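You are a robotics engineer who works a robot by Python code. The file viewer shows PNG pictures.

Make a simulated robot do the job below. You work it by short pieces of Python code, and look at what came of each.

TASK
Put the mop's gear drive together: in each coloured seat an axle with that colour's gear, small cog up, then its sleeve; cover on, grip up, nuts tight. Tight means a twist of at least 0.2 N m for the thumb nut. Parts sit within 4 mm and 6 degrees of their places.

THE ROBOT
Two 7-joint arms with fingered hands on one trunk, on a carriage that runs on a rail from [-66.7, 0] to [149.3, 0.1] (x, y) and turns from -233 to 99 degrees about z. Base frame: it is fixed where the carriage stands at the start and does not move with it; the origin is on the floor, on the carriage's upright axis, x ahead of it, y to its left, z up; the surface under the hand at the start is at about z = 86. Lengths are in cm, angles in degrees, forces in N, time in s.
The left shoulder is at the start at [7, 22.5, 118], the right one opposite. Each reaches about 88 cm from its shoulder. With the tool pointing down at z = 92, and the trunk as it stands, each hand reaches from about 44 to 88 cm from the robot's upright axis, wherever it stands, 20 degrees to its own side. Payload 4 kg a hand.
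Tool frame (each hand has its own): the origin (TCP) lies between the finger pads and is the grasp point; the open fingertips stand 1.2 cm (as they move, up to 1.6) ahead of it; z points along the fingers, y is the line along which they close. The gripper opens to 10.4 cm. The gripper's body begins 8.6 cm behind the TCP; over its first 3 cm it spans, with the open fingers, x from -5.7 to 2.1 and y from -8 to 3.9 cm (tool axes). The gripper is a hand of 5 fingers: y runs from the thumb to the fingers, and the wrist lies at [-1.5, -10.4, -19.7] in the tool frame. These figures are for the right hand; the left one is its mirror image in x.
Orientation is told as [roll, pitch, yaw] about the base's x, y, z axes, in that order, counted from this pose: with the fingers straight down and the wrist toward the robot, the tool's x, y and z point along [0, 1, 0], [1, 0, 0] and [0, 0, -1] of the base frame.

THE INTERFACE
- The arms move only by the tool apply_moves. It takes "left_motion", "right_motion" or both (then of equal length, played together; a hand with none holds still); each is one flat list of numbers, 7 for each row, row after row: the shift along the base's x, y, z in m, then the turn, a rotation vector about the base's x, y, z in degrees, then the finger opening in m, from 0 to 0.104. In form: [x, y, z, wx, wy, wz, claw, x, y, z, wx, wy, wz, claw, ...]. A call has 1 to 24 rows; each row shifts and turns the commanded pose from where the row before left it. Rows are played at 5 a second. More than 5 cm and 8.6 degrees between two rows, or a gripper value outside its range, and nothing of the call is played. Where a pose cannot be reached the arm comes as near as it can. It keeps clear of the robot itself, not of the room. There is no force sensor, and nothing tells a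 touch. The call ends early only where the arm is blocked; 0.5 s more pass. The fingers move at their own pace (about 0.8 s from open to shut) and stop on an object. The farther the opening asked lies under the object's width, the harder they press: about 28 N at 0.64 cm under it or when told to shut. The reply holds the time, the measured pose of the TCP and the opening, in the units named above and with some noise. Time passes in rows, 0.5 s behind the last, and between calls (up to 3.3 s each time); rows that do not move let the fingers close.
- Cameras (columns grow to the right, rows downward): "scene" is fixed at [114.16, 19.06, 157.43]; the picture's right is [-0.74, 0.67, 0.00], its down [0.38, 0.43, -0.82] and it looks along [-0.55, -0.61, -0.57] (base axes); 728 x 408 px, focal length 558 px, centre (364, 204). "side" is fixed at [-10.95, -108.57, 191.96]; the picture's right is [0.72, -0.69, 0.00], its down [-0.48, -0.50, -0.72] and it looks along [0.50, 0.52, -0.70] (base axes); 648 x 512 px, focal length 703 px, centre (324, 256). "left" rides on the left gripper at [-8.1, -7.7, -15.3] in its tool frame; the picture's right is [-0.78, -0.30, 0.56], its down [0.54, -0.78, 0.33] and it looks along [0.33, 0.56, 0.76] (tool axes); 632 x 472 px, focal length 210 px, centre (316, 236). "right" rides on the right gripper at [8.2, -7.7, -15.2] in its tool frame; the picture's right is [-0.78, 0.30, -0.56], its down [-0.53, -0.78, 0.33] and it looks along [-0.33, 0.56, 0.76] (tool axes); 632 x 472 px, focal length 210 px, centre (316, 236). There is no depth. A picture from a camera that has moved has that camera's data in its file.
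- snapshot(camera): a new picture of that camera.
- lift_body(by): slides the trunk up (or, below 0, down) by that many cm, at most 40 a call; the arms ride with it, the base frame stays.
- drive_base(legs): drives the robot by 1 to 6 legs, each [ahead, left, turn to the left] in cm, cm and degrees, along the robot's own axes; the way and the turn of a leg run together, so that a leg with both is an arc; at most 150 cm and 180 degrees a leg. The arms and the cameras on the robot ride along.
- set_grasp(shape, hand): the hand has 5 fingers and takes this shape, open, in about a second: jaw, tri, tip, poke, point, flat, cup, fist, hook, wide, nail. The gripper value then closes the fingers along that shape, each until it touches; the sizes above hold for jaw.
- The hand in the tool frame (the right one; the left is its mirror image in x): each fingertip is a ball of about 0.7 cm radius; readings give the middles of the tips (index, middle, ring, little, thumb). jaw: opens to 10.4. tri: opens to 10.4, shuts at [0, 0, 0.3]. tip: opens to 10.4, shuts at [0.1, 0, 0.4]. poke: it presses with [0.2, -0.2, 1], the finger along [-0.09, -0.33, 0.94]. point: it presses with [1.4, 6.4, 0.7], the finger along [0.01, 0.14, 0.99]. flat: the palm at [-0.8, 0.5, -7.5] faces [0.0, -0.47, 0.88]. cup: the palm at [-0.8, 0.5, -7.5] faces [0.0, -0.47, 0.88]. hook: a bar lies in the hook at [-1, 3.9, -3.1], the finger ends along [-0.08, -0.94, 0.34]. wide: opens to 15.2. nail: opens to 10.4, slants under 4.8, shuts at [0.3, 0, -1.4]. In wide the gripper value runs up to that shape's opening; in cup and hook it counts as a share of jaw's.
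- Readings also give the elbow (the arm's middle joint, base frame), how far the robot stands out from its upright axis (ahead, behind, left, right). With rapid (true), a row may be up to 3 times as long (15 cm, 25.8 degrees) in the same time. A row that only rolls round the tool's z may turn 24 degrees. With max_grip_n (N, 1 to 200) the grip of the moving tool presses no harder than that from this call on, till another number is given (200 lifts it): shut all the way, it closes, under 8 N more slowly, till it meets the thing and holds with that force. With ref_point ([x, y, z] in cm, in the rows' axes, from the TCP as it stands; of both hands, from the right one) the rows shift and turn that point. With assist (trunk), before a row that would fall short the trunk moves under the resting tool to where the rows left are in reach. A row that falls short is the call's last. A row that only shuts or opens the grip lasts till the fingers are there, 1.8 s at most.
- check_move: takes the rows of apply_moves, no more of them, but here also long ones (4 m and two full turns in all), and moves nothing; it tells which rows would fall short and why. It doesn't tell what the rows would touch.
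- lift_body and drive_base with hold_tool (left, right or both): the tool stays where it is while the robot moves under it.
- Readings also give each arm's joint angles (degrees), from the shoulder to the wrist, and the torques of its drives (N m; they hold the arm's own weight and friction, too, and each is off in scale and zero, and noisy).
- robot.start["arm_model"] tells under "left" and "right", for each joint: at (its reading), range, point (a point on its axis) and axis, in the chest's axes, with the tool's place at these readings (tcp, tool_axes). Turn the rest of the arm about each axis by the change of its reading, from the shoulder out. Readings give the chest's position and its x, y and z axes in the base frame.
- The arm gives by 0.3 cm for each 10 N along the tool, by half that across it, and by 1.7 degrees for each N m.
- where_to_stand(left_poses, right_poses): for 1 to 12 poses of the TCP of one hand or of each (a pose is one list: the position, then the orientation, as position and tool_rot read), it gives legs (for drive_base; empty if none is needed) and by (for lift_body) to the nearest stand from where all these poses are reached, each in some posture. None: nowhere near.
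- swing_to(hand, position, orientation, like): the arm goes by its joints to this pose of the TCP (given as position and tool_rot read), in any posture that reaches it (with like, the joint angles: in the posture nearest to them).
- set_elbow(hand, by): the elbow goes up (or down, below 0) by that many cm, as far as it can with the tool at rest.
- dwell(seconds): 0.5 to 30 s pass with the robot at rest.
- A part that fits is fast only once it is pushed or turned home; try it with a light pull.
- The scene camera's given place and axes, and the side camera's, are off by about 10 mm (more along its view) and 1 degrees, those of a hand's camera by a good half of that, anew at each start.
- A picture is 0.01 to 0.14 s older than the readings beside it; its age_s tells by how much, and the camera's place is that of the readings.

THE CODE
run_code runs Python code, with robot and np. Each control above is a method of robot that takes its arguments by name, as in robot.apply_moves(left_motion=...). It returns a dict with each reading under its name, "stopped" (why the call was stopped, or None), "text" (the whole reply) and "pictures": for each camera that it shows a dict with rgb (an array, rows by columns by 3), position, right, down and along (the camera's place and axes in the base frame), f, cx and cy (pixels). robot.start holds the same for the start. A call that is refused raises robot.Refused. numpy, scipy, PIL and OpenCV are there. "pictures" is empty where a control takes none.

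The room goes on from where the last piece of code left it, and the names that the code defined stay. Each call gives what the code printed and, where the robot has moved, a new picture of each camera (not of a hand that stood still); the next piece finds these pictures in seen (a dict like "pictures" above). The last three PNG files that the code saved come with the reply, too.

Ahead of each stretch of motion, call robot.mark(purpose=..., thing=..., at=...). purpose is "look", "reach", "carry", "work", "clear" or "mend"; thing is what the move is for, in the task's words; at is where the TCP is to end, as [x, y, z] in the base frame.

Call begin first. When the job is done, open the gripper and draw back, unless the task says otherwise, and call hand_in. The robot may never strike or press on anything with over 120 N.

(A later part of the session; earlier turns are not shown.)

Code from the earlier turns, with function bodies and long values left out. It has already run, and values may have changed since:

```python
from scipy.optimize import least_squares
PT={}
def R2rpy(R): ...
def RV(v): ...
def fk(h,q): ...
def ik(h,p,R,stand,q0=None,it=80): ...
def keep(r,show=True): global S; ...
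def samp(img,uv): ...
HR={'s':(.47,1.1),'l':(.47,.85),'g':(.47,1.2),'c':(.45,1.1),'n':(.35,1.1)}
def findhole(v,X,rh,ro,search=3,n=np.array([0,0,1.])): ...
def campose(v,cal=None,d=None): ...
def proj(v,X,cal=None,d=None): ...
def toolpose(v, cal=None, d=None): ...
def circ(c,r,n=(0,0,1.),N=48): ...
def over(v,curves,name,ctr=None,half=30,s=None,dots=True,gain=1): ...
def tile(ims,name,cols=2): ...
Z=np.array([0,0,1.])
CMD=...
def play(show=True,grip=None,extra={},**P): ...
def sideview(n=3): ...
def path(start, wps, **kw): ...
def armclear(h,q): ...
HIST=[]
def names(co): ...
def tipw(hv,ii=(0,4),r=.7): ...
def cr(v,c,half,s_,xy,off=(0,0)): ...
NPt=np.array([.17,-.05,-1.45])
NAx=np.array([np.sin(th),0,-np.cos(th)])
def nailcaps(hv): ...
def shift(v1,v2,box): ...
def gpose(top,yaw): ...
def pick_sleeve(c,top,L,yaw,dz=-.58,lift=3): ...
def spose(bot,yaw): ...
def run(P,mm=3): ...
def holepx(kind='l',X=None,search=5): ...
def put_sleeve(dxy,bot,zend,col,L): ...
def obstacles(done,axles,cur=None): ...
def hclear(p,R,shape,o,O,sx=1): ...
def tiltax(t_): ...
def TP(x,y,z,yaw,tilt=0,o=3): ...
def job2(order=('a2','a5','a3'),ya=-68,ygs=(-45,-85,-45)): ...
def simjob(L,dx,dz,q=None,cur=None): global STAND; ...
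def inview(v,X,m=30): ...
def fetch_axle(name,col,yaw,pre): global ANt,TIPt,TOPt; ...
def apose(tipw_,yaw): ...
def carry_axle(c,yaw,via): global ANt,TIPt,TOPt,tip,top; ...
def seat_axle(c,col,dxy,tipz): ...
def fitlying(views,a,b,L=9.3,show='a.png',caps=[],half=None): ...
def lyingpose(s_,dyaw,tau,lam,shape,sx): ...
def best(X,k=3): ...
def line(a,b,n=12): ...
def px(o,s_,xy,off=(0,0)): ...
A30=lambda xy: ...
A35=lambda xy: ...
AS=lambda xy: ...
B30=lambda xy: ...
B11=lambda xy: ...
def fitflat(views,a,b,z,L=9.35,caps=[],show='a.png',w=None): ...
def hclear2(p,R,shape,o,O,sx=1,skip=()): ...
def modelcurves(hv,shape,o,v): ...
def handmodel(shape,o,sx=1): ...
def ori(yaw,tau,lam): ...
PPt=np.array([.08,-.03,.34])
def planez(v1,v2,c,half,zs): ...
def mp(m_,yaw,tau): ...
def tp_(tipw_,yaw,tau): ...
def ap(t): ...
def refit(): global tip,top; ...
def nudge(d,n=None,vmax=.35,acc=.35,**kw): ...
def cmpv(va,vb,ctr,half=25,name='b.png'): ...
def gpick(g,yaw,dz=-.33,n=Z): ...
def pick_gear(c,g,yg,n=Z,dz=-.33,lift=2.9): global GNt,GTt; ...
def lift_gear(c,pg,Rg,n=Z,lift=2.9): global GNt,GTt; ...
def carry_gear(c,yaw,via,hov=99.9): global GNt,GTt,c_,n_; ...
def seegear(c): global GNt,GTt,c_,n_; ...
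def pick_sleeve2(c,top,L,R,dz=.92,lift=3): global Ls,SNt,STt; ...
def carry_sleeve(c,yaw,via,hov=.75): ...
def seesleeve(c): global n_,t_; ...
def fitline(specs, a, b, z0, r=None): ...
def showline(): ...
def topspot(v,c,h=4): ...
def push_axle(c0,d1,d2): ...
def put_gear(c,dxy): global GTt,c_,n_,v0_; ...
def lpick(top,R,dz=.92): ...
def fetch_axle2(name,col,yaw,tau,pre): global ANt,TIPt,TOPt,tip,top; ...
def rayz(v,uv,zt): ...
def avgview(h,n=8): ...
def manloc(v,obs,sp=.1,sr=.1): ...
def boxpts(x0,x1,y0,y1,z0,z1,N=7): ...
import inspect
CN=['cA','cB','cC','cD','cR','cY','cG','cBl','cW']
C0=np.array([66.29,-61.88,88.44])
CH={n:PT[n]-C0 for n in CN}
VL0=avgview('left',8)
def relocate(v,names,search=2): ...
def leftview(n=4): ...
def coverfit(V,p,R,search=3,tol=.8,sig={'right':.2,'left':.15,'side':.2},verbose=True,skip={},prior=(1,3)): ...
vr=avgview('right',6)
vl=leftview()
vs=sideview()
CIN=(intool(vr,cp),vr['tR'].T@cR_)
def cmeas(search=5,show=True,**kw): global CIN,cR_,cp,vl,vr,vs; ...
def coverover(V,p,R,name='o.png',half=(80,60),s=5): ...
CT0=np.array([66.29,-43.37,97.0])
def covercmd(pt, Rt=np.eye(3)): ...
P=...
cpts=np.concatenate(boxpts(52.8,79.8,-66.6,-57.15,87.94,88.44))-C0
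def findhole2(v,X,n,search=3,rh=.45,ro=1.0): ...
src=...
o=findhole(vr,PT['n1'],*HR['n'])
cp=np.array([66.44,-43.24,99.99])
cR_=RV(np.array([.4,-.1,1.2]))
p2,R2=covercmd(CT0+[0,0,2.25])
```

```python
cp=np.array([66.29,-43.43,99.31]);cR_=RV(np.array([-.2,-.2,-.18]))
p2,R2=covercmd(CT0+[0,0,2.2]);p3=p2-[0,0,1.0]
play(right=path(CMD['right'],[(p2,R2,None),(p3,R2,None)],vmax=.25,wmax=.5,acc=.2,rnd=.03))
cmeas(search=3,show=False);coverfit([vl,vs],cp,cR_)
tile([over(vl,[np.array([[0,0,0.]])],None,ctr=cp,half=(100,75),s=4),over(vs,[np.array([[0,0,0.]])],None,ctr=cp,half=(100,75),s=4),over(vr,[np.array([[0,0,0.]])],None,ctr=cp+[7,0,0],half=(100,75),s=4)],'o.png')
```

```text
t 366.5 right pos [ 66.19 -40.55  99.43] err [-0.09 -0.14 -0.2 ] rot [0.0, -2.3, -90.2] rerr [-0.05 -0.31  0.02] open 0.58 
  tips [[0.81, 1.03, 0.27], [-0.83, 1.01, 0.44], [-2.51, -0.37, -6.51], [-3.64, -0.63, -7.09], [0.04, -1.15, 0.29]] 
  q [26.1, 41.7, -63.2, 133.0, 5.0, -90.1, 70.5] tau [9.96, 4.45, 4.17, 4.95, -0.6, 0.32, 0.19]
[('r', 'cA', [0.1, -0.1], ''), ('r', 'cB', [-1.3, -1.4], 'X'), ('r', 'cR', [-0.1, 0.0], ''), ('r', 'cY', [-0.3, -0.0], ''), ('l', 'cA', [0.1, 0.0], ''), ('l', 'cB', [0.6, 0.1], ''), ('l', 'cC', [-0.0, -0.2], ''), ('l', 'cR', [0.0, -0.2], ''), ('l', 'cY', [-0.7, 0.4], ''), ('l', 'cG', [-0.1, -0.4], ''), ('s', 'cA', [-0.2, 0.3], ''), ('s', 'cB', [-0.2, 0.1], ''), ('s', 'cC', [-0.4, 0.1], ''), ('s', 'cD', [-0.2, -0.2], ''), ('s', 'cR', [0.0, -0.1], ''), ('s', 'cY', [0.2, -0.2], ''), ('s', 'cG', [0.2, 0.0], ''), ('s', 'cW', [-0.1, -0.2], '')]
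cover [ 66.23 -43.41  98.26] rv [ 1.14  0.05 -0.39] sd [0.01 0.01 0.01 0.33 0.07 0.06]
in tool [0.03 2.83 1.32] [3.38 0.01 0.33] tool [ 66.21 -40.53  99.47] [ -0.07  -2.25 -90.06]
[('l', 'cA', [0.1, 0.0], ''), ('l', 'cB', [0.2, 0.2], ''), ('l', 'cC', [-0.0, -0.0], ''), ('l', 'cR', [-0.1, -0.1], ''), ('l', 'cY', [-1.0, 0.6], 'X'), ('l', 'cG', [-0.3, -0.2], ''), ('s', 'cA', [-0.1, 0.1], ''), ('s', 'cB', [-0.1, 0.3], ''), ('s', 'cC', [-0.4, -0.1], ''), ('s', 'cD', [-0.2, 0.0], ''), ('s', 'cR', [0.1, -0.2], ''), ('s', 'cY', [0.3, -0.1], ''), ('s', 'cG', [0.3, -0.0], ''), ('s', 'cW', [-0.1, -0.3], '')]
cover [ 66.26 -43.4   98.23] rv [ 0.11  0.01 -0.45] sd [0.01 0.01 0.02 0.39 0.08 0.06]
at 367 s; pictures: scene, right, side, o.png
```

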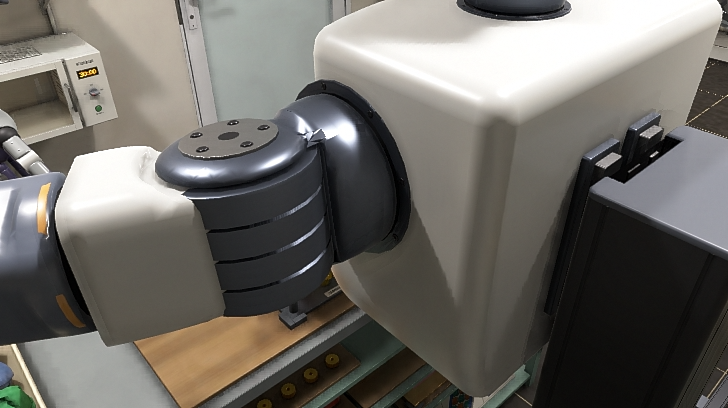

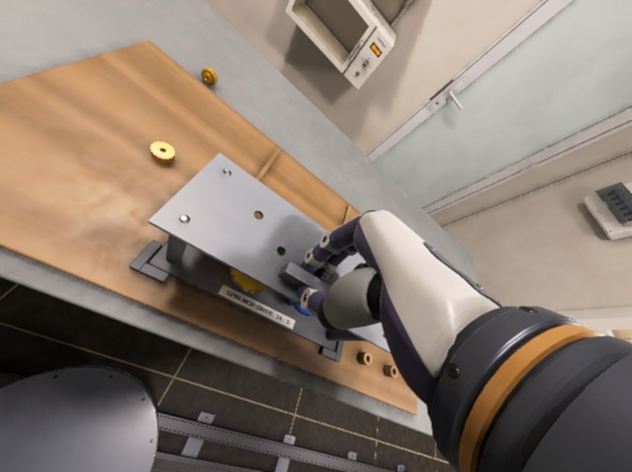

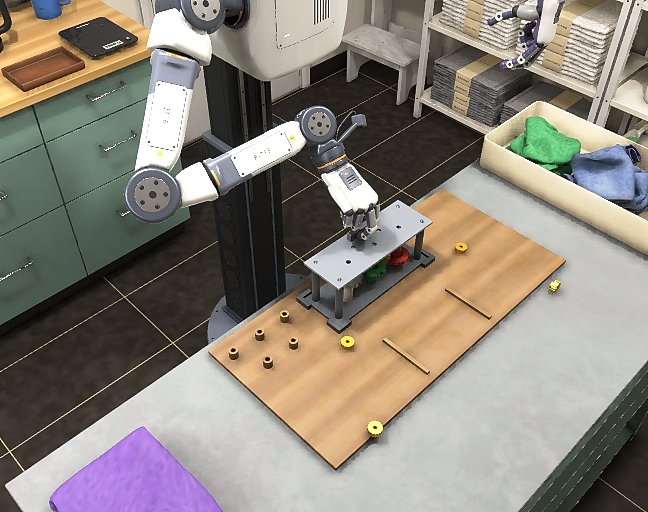

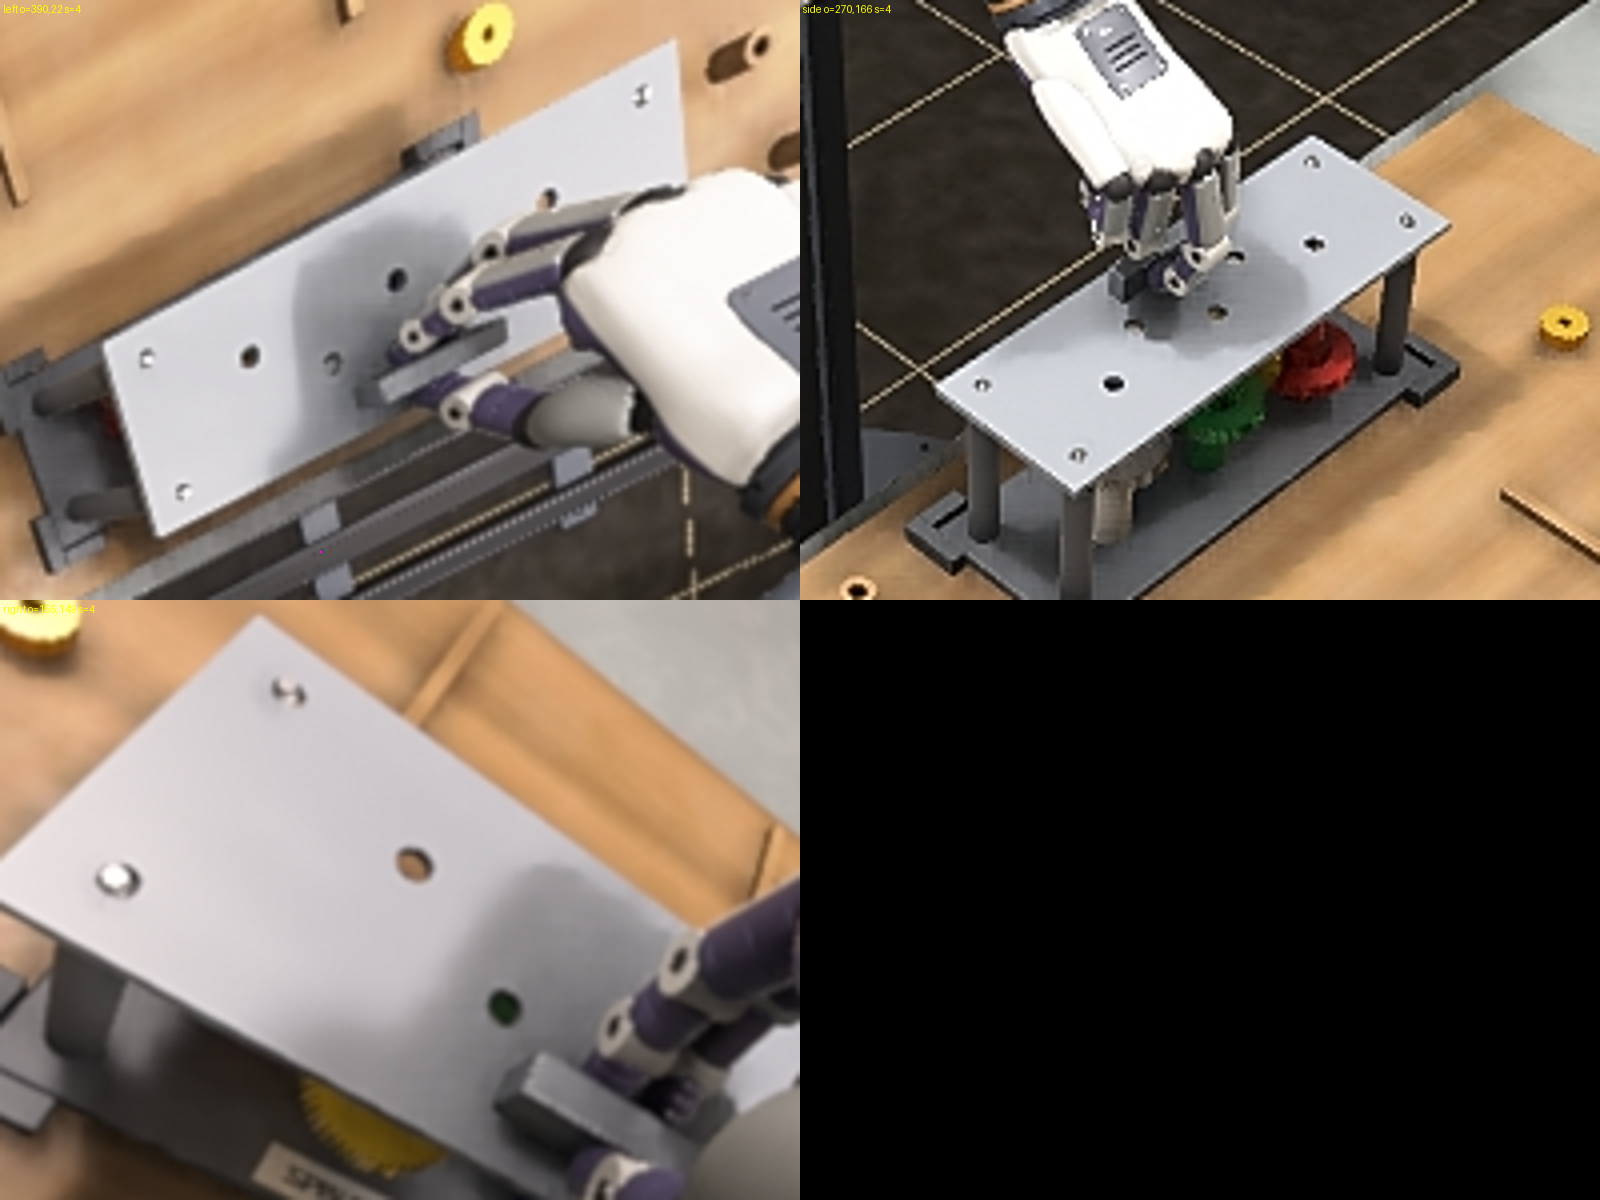

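```python
pc,Rc,oc=CMD['right'];D=RV(np.array([-.3,0,.2]))
play(right=path(CMD['right'],[(pc+[.04,.02,-.75],D@Rc,None)],vmax=.25,wmax=.5,acc=.2))
def cshow():
    tile([over(vl,[np.array([[0,0,0.]])],None,ctr=cp,half=(100,75),s=4),over(vs,[np.array([[0,0,0.]])],None,ctr=cp,half=(100,75),s=4),over(vr,[np.array([[0,0,0.]])],None,ctr=cp+[7,0,0],half=(100,75),s=4)],'o.png')
cmeas(search=2,show=False);cshow()
```

```text
t 367.6 right pos [ 66.27 -40.46  98.85] err [-0.05 -0.07 -0.03] rot [-0.2, -2.7, -90.1] rerr [-0.15 -0.11 -0.08] open 0.58 
  tips [[0.81, 1.03, 0.27], [-0.83, 1.01, 0.44], [-2.51, -0.37, -6.51], [-3.64, -0.63, -7.09], [0.04, -1.15, 0.29]] 
  q [25.4, 41.5, -63.9, 132.1, 3.5, -89.1, 70.7] tau [9.87, 3.94, 3.93, 4.63, -0.59, 0.37, 0.18]
[('r', 'cA', [1.8, 1.4], 'X'), ('r', 'cB', [1.6, -1.7], 'X'), ('r', 'cR', [0.4, 0.1], ''), ('r', 'cY', [0.1, -0.1], ''), ('l', 'cA', [-0.1, -0.3], ''), ('l', 'cB', [0.1, -0.0], ''), ('l', 'cC', [-0.2, -0.3], ''), ('l', 'cR', [-0.2, 0.3], ''), ('l', 'cY', [-0.3, 0.2], ''), ('l', 'cG', [-0.0, 0.0], ''), ('s', 'cA', [-0.1, 0.4], ''), ('s', 'cB', [-0.1, -0.0], ''), ('s', 'cC', [-0.3, -0.1], ''), ('s', 'cD', [-0.2, 0.3], ''), ('s', 'cR', [0.1, -0.5], ''), ('s', 'cY', [0.2, -0.9], 'X'), ('s', 'cG', [0.0, -0.4], ''), ('s', 'cW', [0.0, -0.8], '')]
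cover [ 66.3  -43.4   97.64] rv [ 0.54  0.65 -0.39] sd [0.01 0.01 0.02 0.39 0.1  0.08]
in tool [-0.07  2.91  1.23] [ 2.98 -0.17  0.26] tool [ 66.39 -40.44  98.75] [ -0.48  -2.44 -90.11]
at 368 s; pictures: scene, right, side, o.png
```

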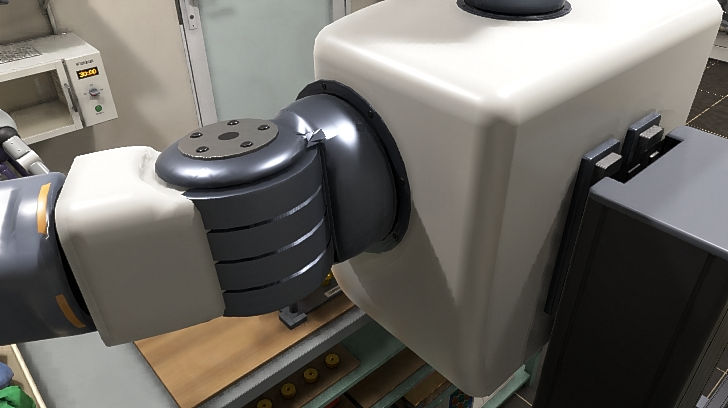

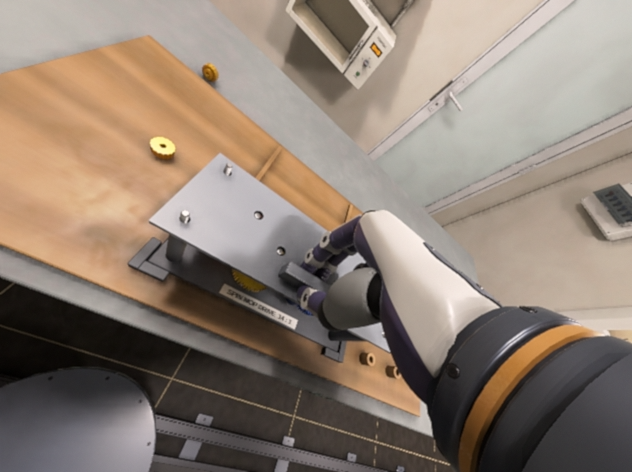

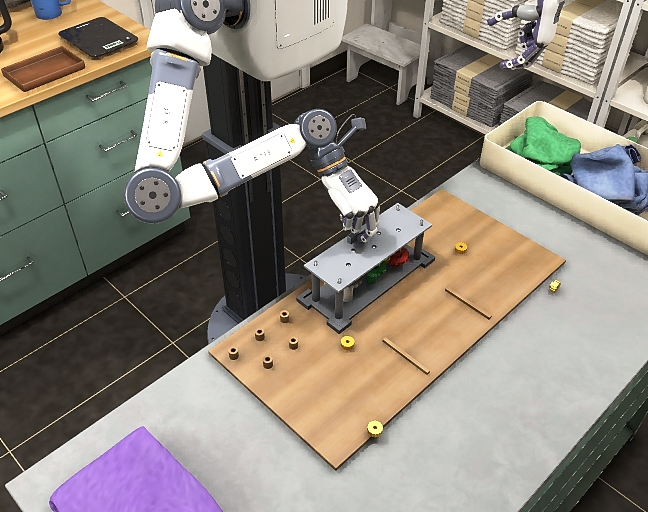

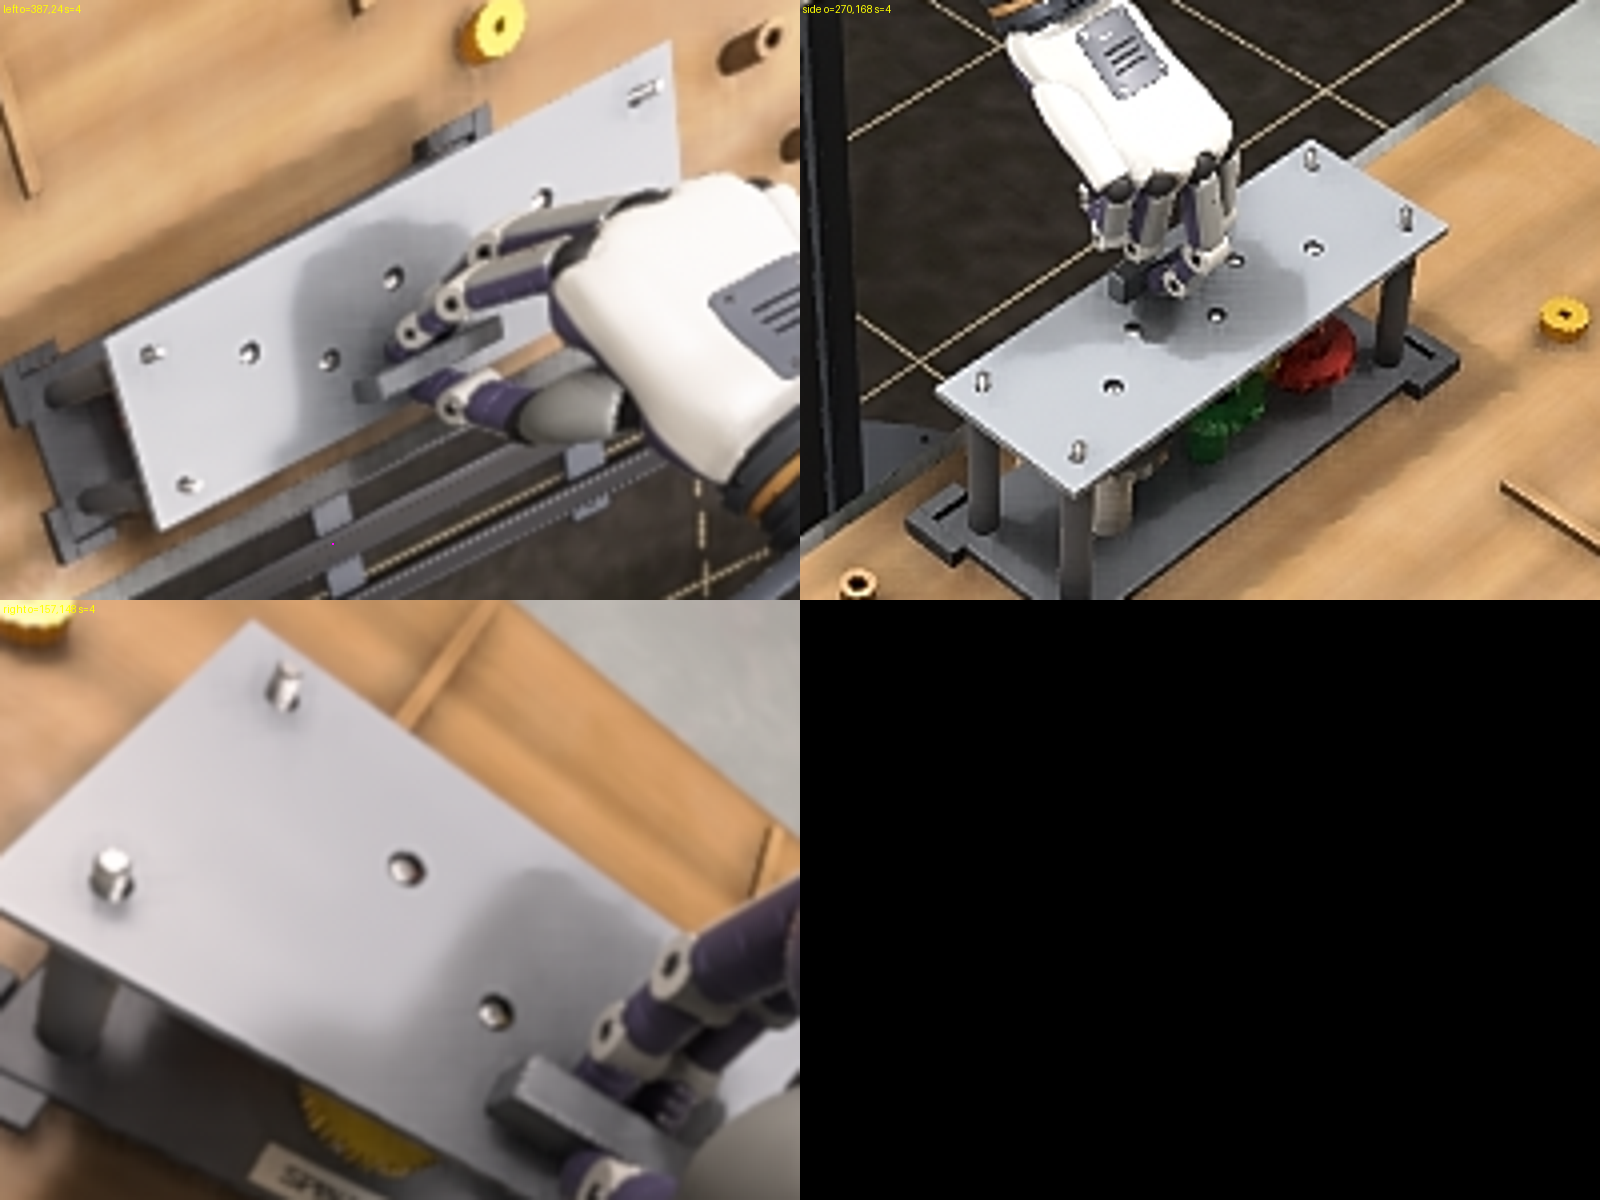

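```python
nudge([0,0,-.75],vmax=.25,acc=.2)
vr=avgview('right',8);vr['tp'],vr['tR']=toolpose(vr);vl=leftview();vs=sideview();cp=CT0.copy();cshow()
coverover([vr,vl,vs],CT0,np.eye(3),'o2.png',half=(100,75),s=4)
```

```text
t 368.6 right pos [ 66.34 -40.5   98.17] err [ 0.02 -0.11  0.04] rot [-0.1, -2.7, -90.1] rerr [-0.15 -0.21 -0.08] open 0.53 
  tips [[0.95, 1.01, 0.38], [-0.83, 1.01, 0.44], [-2.51, -0.37, -6.51], [-3.64, -0.63, -7.09], [0.1, -1.13, 0.28]] 
  q [24.9, 41.5, -64.1, 131.4, 2.8, -88.2, 70.9] tau [7.52, 4.65, 2.51, 3.3, -0.14, 0.26, 0.09]
at 369 s; pictures: scene, right, side, o.png, o2.png
```

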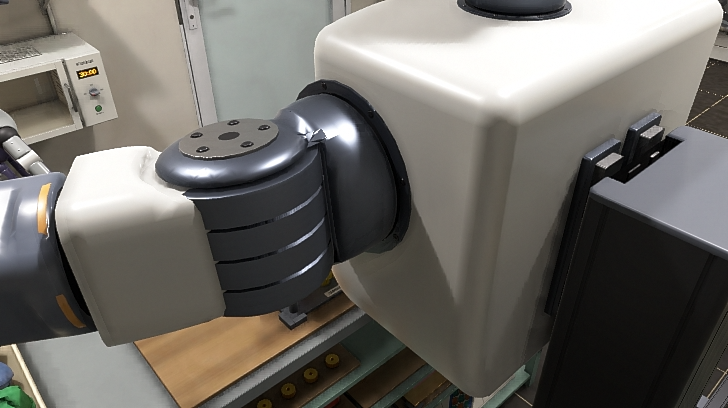

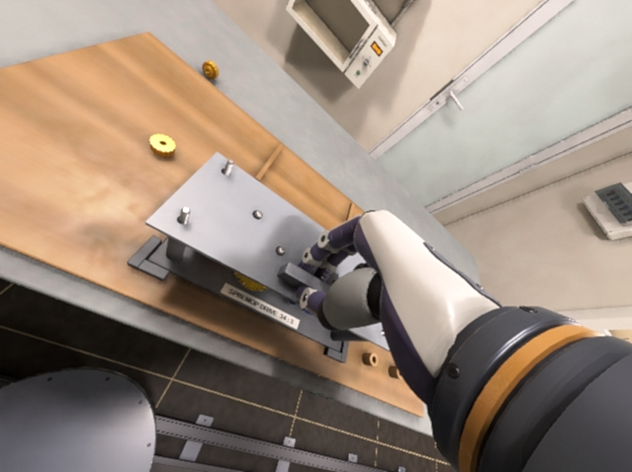

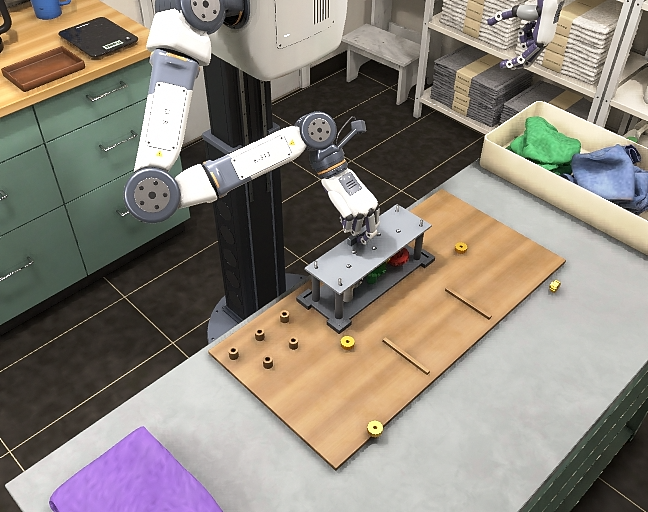

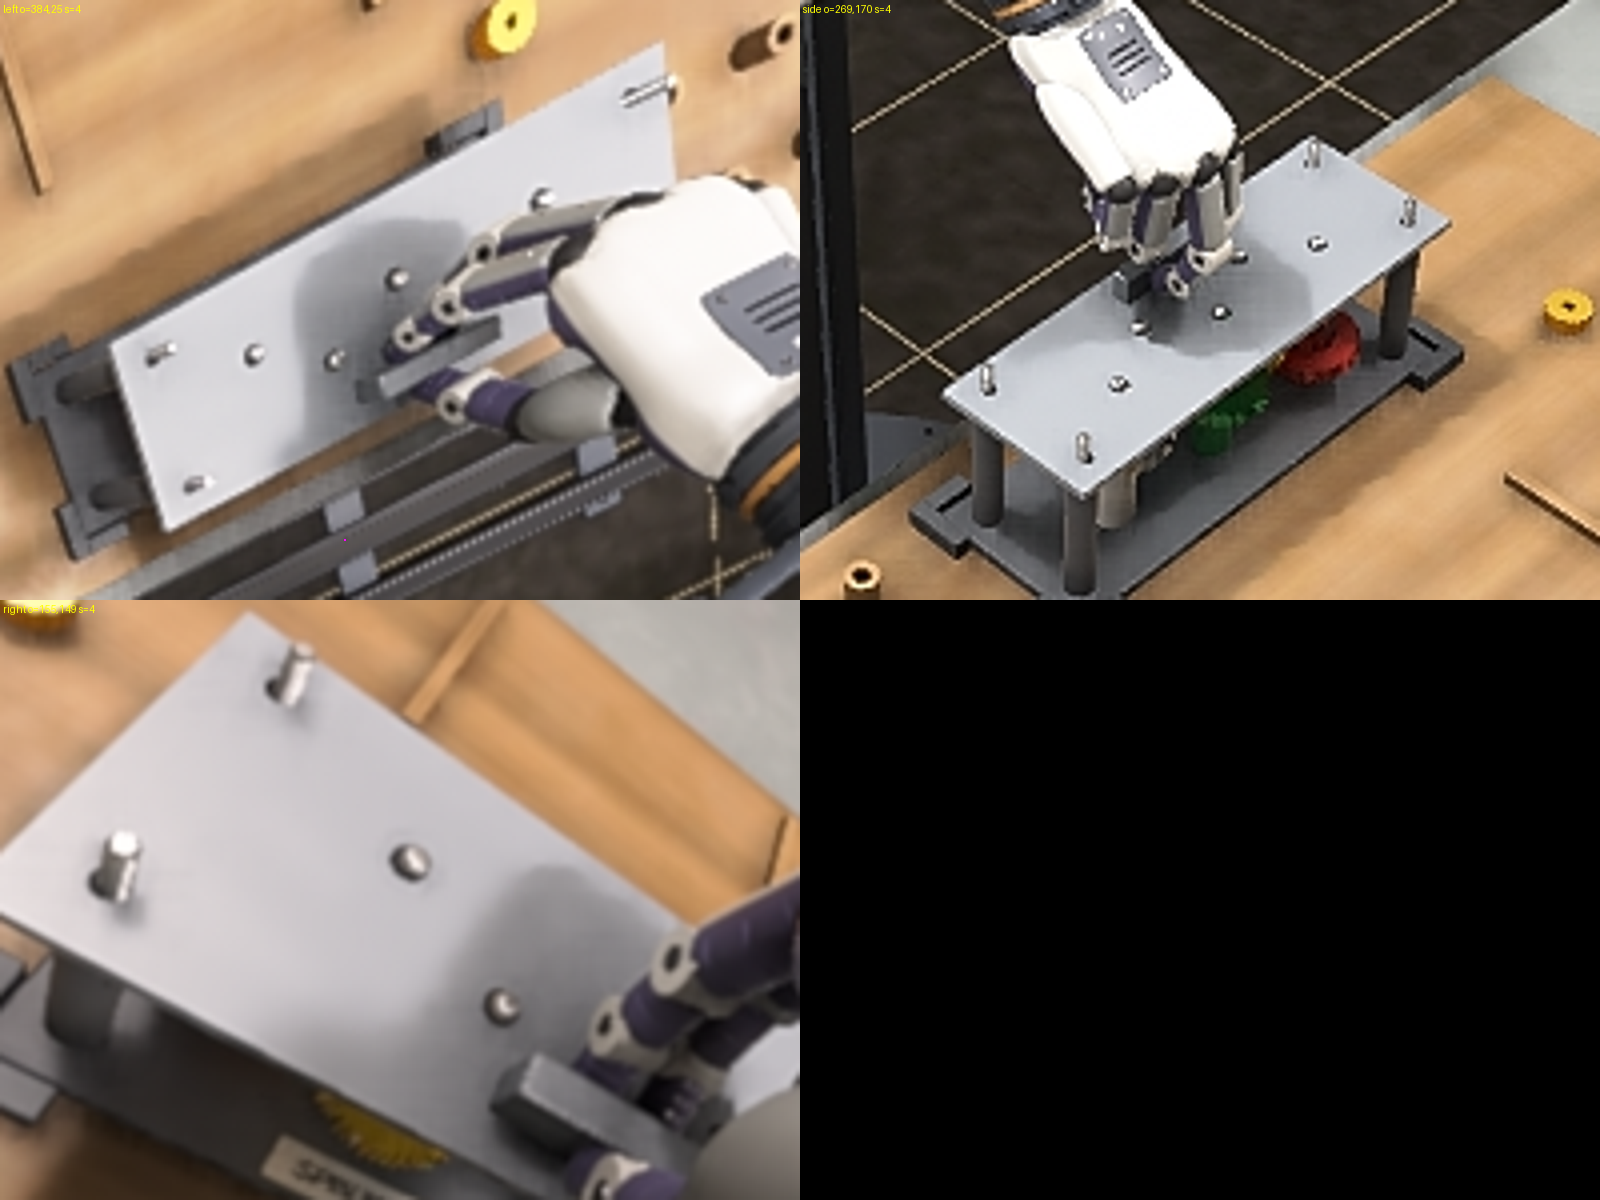

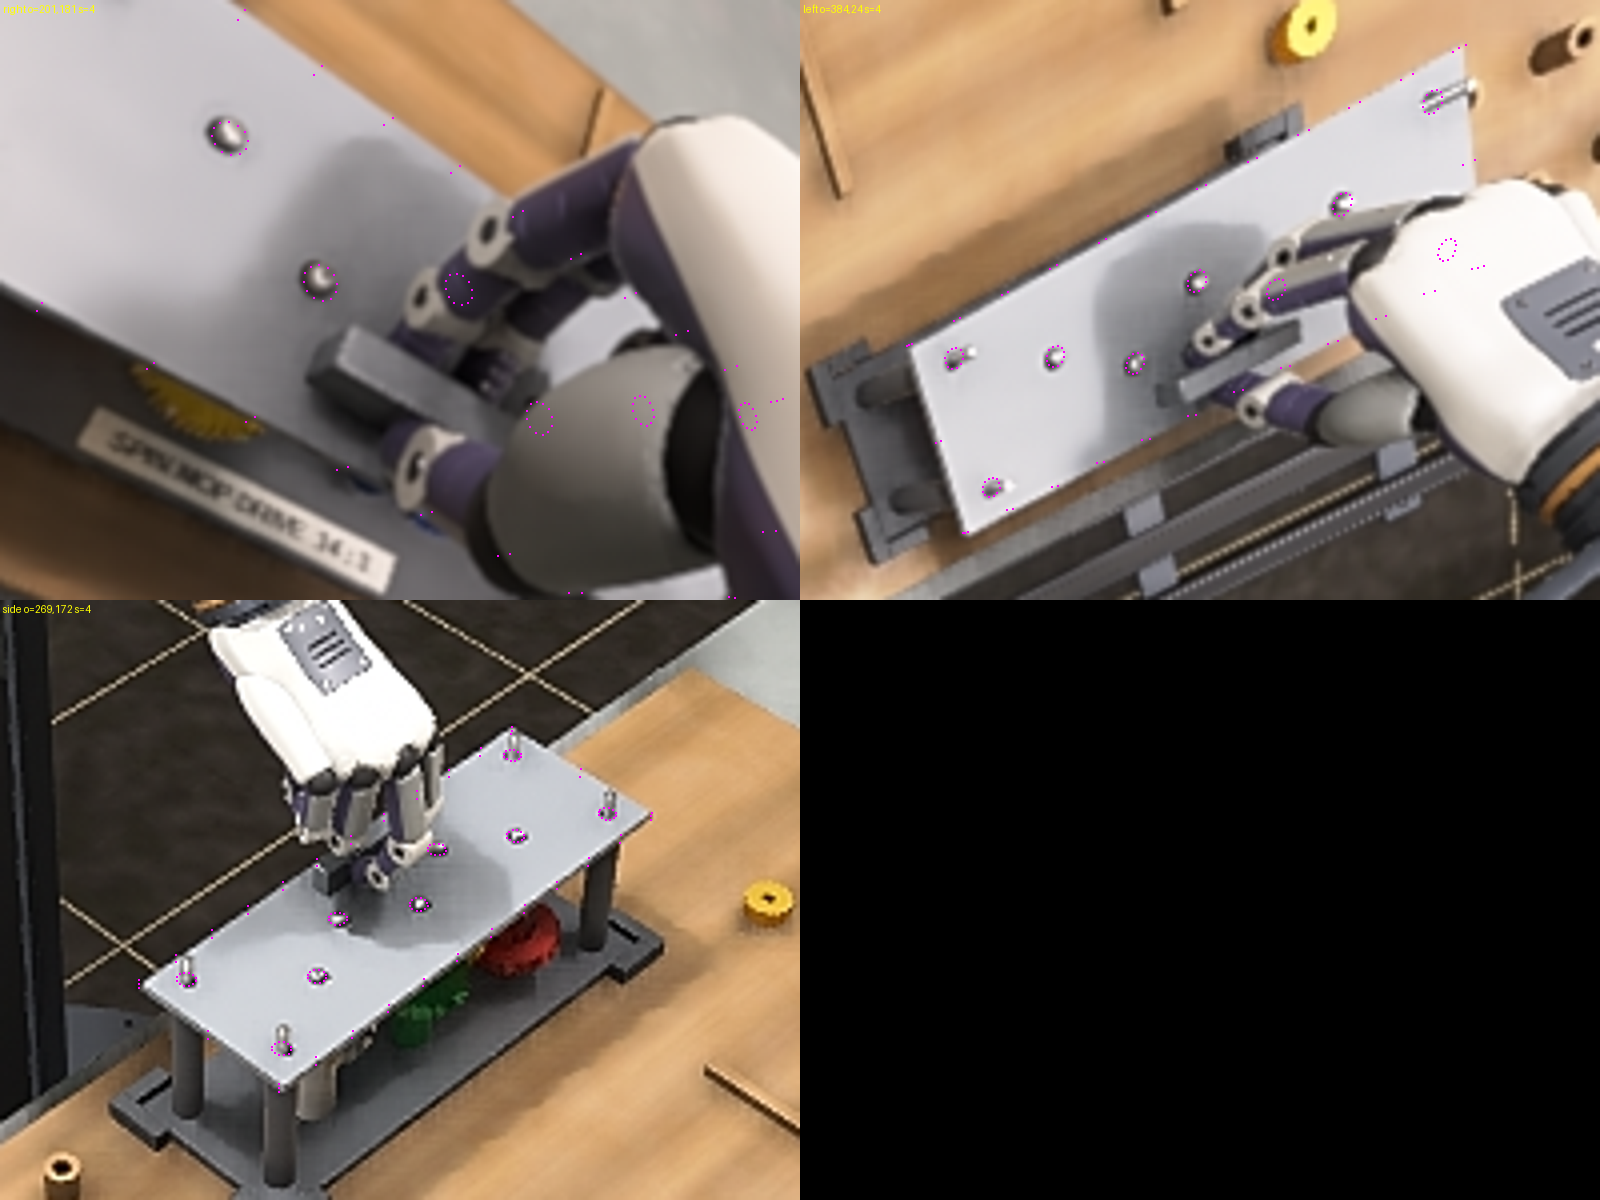

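```python
def bestviews(X,k=4,cams=('vr',)):
    L=[]
    for i,H in enumerate(HIST):
        for c in cams:
            v=H[c]
            R,t=campose(v)
            if (X-t)@R[:,2]>3 and inview(v,X,15) and 'd' in v: L.append((np.linalg.norm(X-t),i,c))
    L.sort();return L
for n,X in [('n1',PT['n1']),('n2',PT['n2']),('n3',PT['n3']),('n4',np.array([92,-72.5,87.3]))]:
    print(n,[(round(d,1),i) for d,i,c in bestviews(X)][:25])
q=S['right_joint angles'];x,Rx,P_,A_=fk('right',np.array(q))
for j in (4,5,6): print('axis',j+1,(A_[j]@Rx).round(2),'pt',((P_[j]-x)@Rx).round(1))
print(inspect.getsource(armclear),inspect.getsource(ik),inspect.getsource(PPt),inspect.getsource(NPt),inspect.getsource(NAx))
```

```text
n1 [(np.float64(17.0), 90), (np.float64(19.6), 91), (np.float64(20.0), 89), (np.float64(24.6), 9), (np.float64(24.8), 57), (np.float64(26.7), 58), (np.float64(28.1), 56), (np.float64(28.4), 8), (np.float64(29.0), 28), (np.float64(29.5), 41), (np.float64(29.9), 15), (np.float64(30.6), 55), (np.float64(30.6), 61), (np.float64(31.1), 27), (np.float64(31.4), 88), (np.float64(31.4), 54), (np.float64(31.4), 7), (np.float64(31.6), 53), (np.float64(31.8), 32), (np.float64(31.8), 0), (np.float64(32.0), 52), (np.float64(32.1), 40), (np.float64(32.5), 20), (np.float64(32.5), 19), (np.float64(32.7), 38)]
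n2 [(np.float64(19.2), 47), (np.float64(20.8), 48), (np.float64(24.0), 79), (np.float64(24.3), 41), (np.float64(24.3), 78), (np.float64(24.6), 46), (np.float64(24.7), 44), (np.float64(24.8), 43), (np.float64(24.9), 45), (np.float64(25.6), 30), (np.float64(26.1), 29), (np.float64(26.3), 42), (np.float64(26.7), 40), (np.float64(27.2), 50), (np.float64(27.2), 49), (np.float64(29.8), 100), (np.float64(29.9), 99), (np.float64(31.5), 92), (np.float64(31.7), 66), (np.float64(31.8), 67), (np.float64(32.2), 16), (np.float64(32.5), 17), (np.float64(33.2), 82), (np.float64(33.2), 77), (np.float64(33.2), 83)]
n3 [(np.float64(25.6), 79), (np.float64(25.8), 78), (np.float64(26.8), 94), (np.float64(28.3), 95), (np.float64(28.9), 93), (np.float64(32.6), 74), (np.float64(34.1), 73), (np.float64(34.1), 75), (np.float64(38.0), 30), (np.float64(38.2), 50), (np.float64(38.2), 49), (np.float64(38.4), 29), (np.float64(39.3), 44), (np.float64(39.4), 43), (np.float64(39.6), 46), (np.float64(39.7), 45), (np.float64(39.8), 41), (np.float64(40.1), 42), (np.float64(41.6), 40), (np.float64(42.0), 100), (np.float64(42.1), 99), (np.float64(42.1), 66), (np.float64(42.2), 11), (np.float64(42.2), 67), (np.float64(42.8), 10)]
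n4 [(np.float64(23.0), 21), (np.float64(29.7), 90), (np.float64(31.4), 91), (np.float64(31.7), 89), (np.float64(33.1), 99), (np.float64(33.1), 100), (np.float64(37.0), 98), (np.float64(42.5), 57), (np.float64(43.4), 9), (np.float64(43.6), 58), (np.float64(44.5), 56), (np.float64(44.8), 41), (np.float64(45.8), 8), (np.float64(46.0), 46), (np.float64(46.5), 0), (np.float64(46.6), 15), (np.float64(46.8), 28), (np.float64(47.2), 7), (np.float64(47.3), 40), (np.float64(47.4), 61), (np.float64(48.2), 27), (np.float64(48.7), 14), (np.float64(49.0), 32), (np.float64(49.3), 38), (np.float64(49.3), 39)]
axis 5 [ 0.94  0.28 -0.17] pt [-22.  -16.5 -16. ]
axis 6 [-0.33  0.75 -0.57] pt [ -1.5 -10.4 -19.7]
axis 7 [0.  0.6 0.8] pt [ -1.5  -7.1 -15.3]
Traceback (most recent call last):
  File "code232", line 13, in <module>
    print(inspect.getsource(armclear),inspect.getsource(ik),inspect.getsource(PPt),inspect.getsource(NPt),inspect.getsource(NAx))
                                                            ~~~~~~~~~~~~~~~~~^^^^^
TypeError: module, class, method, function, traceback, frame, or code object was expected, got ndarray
at 369 s; pictures: none, as the robot has not moved
```

```python
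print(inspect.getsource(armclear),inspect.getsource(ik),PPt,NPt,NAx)
N0=[np.array([[0,0,0.]])]
ims=[over(HIST[i]['vr'],N0,None,ctr=X,half=25,s=9) for i,X in [(90,PT['n1']),(91,PT['n1']),(47,PT['n2']),(48,PT['n2']),(21,np.array([92,-72.5,87.3])),(90,np.array([92,-72.5,87.3])),(99,np.array([92,-72.5,87.3])),(89,np.array([92,-72.5,87.3]))]]
tile(ims,'o.png',cols=4)
```

```text
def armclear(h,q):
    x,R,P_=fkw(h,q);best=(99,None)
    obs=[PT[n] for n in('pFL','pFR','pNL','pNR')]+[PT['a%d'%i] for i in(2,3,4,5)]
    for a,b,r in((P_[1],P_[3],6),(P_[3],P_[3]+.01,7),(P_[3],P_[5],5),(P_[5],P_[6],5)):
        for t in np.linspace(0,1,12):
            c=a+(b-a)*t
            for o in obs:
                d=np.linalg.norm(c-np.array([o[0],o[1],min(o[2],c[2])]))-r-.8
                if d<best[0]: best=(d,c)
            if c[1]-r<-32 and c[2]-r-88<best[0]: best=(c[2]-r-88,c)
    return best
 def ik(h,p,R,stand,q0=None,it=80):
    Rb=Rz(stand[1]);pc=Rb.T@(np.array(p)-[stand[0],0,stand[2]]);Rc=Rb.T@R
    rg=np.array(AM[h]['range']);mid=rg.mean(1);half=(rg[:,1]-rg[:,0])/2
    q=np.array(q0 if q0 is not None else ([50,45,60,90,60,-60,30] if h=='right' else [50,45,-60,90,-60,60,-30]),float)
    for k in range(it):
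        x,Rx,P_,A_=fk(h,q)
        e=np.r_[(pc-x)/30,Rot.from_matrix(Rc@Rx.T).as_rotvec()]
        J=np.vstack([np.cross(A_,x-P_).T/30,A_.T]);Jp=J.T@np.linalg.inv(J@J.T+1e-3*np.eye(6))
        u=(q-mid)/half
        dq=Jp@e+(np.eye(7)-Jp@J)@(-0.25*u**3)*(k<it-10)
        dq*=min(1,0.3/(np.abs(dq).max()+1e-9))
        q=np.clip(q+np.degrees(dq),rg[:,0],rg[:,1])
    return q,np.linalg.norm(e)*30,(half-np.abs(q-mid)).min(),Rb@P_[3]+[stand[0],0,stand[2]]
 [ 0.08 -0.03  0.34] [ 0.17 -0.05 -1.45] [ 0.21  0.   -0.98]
at 369 s; pictures: o.png
```

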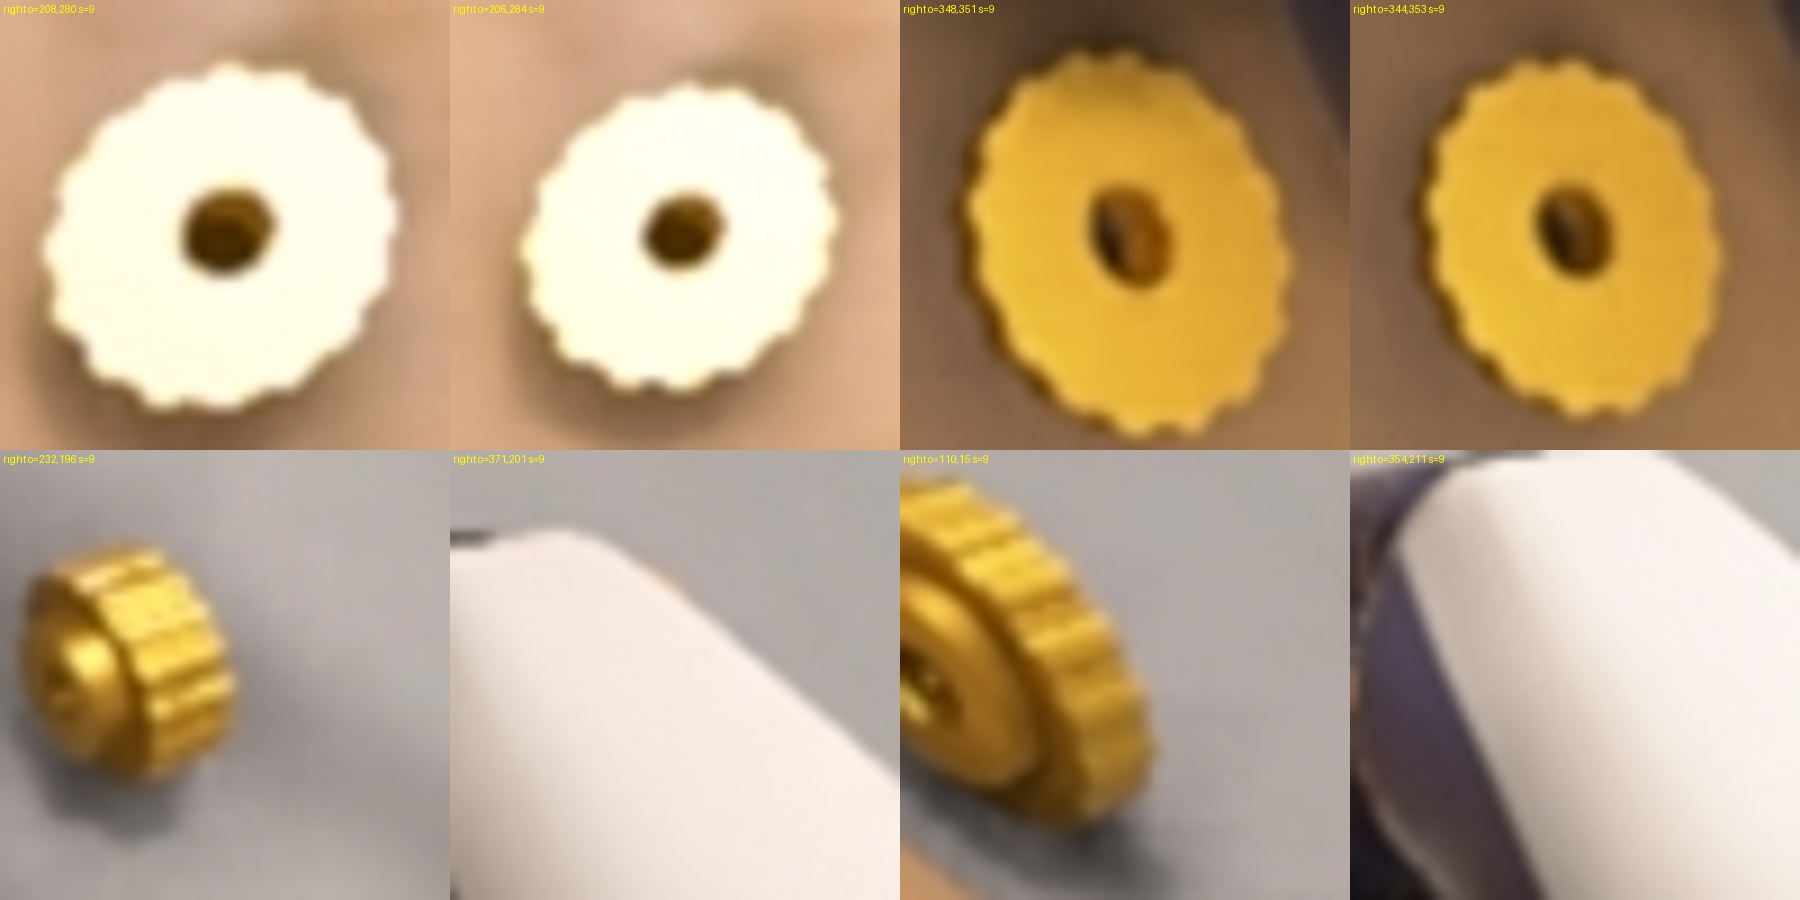

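```python
def nutcur(top,ax,R1=1.5,h1=1.0,R2=.95,h=1.4,N=18):
    ax=np.array(ax,float);ax/=np.linalg.norm(ax)
    return [circ(top,R1,ax,N),circ(top-ax*h1,R1,ax,N),circ(top-ax*h1,R2,ax,N),circ(top-ax*h,R2,ax,N),circ(top,.36,ax,8),circ(top-ax*h,.36,ax,8)]
def nutfit(V,top,ax,geo,free=(0,1,2,3,4),half=3.0,verbose=True):
    # silhouette fit against a yellow mask
    from scipy.spatial import ConvexHull
    from scipy.ndimage import gaussian_filter
    ax=np.array(ax,float)/np.linalg.norm(ax);e1=np.cross(ax,[.3,.1,1] if abs(ax[2])<.9 else [0,1,0]);e1/=np.linalg.norm(e1);e2=np.cross(ax,e1)
    D=[]
    for v in V:
        u=proj(v,np.concatenate(nutcur(top,ax,*geo)));lo=np.floor(u.min(0)-5).astype(int);hi=np.ceil(u.max(0)+5).astype(int)
        lo=np.maximum(lo,0);hi=np.minimum(hi,[v['rgb'].shape[1],v['rgb'].shape[0]])
        im=v['rgb'][lo[1]:hi[1],lo[0]:hi[0]].astype(float);sat=(im[...,0]-im[...,2])/(im[...,0]+5)
        bg=np.median(np.r_[sat[0],sat[-1],sat[:,0],sat[:,-1]]);M=np.clip((sat-bg-.05)/(.6*(.8-bg)),0,1)
        G=np.stack(np.meshgrid(np.arange(lo[0],hi[0])+.5,np.arange(lo[1],hi[1])+.5),-1);D.append((v,G,M))
    def unpack(e):
        x=np.zeros(9);x[list(free)]=e;a=ax+e1*x[3]+e2*x[4];return top+x[:3],a/np.linalg.norm(a),np.array(geo)+x[5:]
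    def f(e):
        t,a,g=unpack(e);C=nutcur(t,a,*g,N=24);r=[]
        for v,G,M in D:
            sd=[]
            for A,B in ((C[0],C[1]),(C[2],C[3])):
                H=ConvexHull(proj(v,np.r_[A,B])).equations;sd.append((G@H[:,:2].T+H[:,2]).max(-1))
            r.append((1/(1+np.exp(np.clip(np.minimum(*sd)/.45,-30,30)))-M).ravel())
        return np.r_[np.concatenate(r),e*.5]
    s=least_squares(f,np.zeros(len(free)),diff_step=None,x_scale=.1,loss='soft_l1',f_scale=.3);t,a,g=unpack(s.x)
    if verbose: print('top',t.round(2),'ax',a.round(3),'geo',g.round(2),'cost %.1f'%s.cost)
    return t,a,g
V4=[HIST[21]['vr'],HIST[98]['vr'],HIST[99]['vr'],VL0,vs]
t4,a4,g4=nutfit(V4,np.array([92,-73.1,87.45]),[0,-1,0],(1.5,1.,.95,1.4))
t4,a4,g4=nutfit(V4,t4,a4,g4,free=range(9))
tile([over(v,nutcur(t4,a4,*g4),None,half=22,s=9) for v in V4]+[over(HIST[i]['vr'],nutcur(PT[n],Z,*g4),None,half=22,s=9) for i,n in [(90,'n1'),(47,'n2')]]+[over(vs,nutcur(PT['n2'],Z,*g4),None,half=22,s=9)],'o.png',cols=4)
```

```text
top [ 92.9  -71.9   87.31] ax [ 0.18 -0.97  0.16] geo [1.5  1.   0.95 1.4 ] cost 35.8
top [ 92.63 -71.97  87.19] ax [ 0.04 -1.   -0.02] geo [1.3  0.93 0.97 1.28] cost 94.7
at 369 s; pictures: o.png
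```

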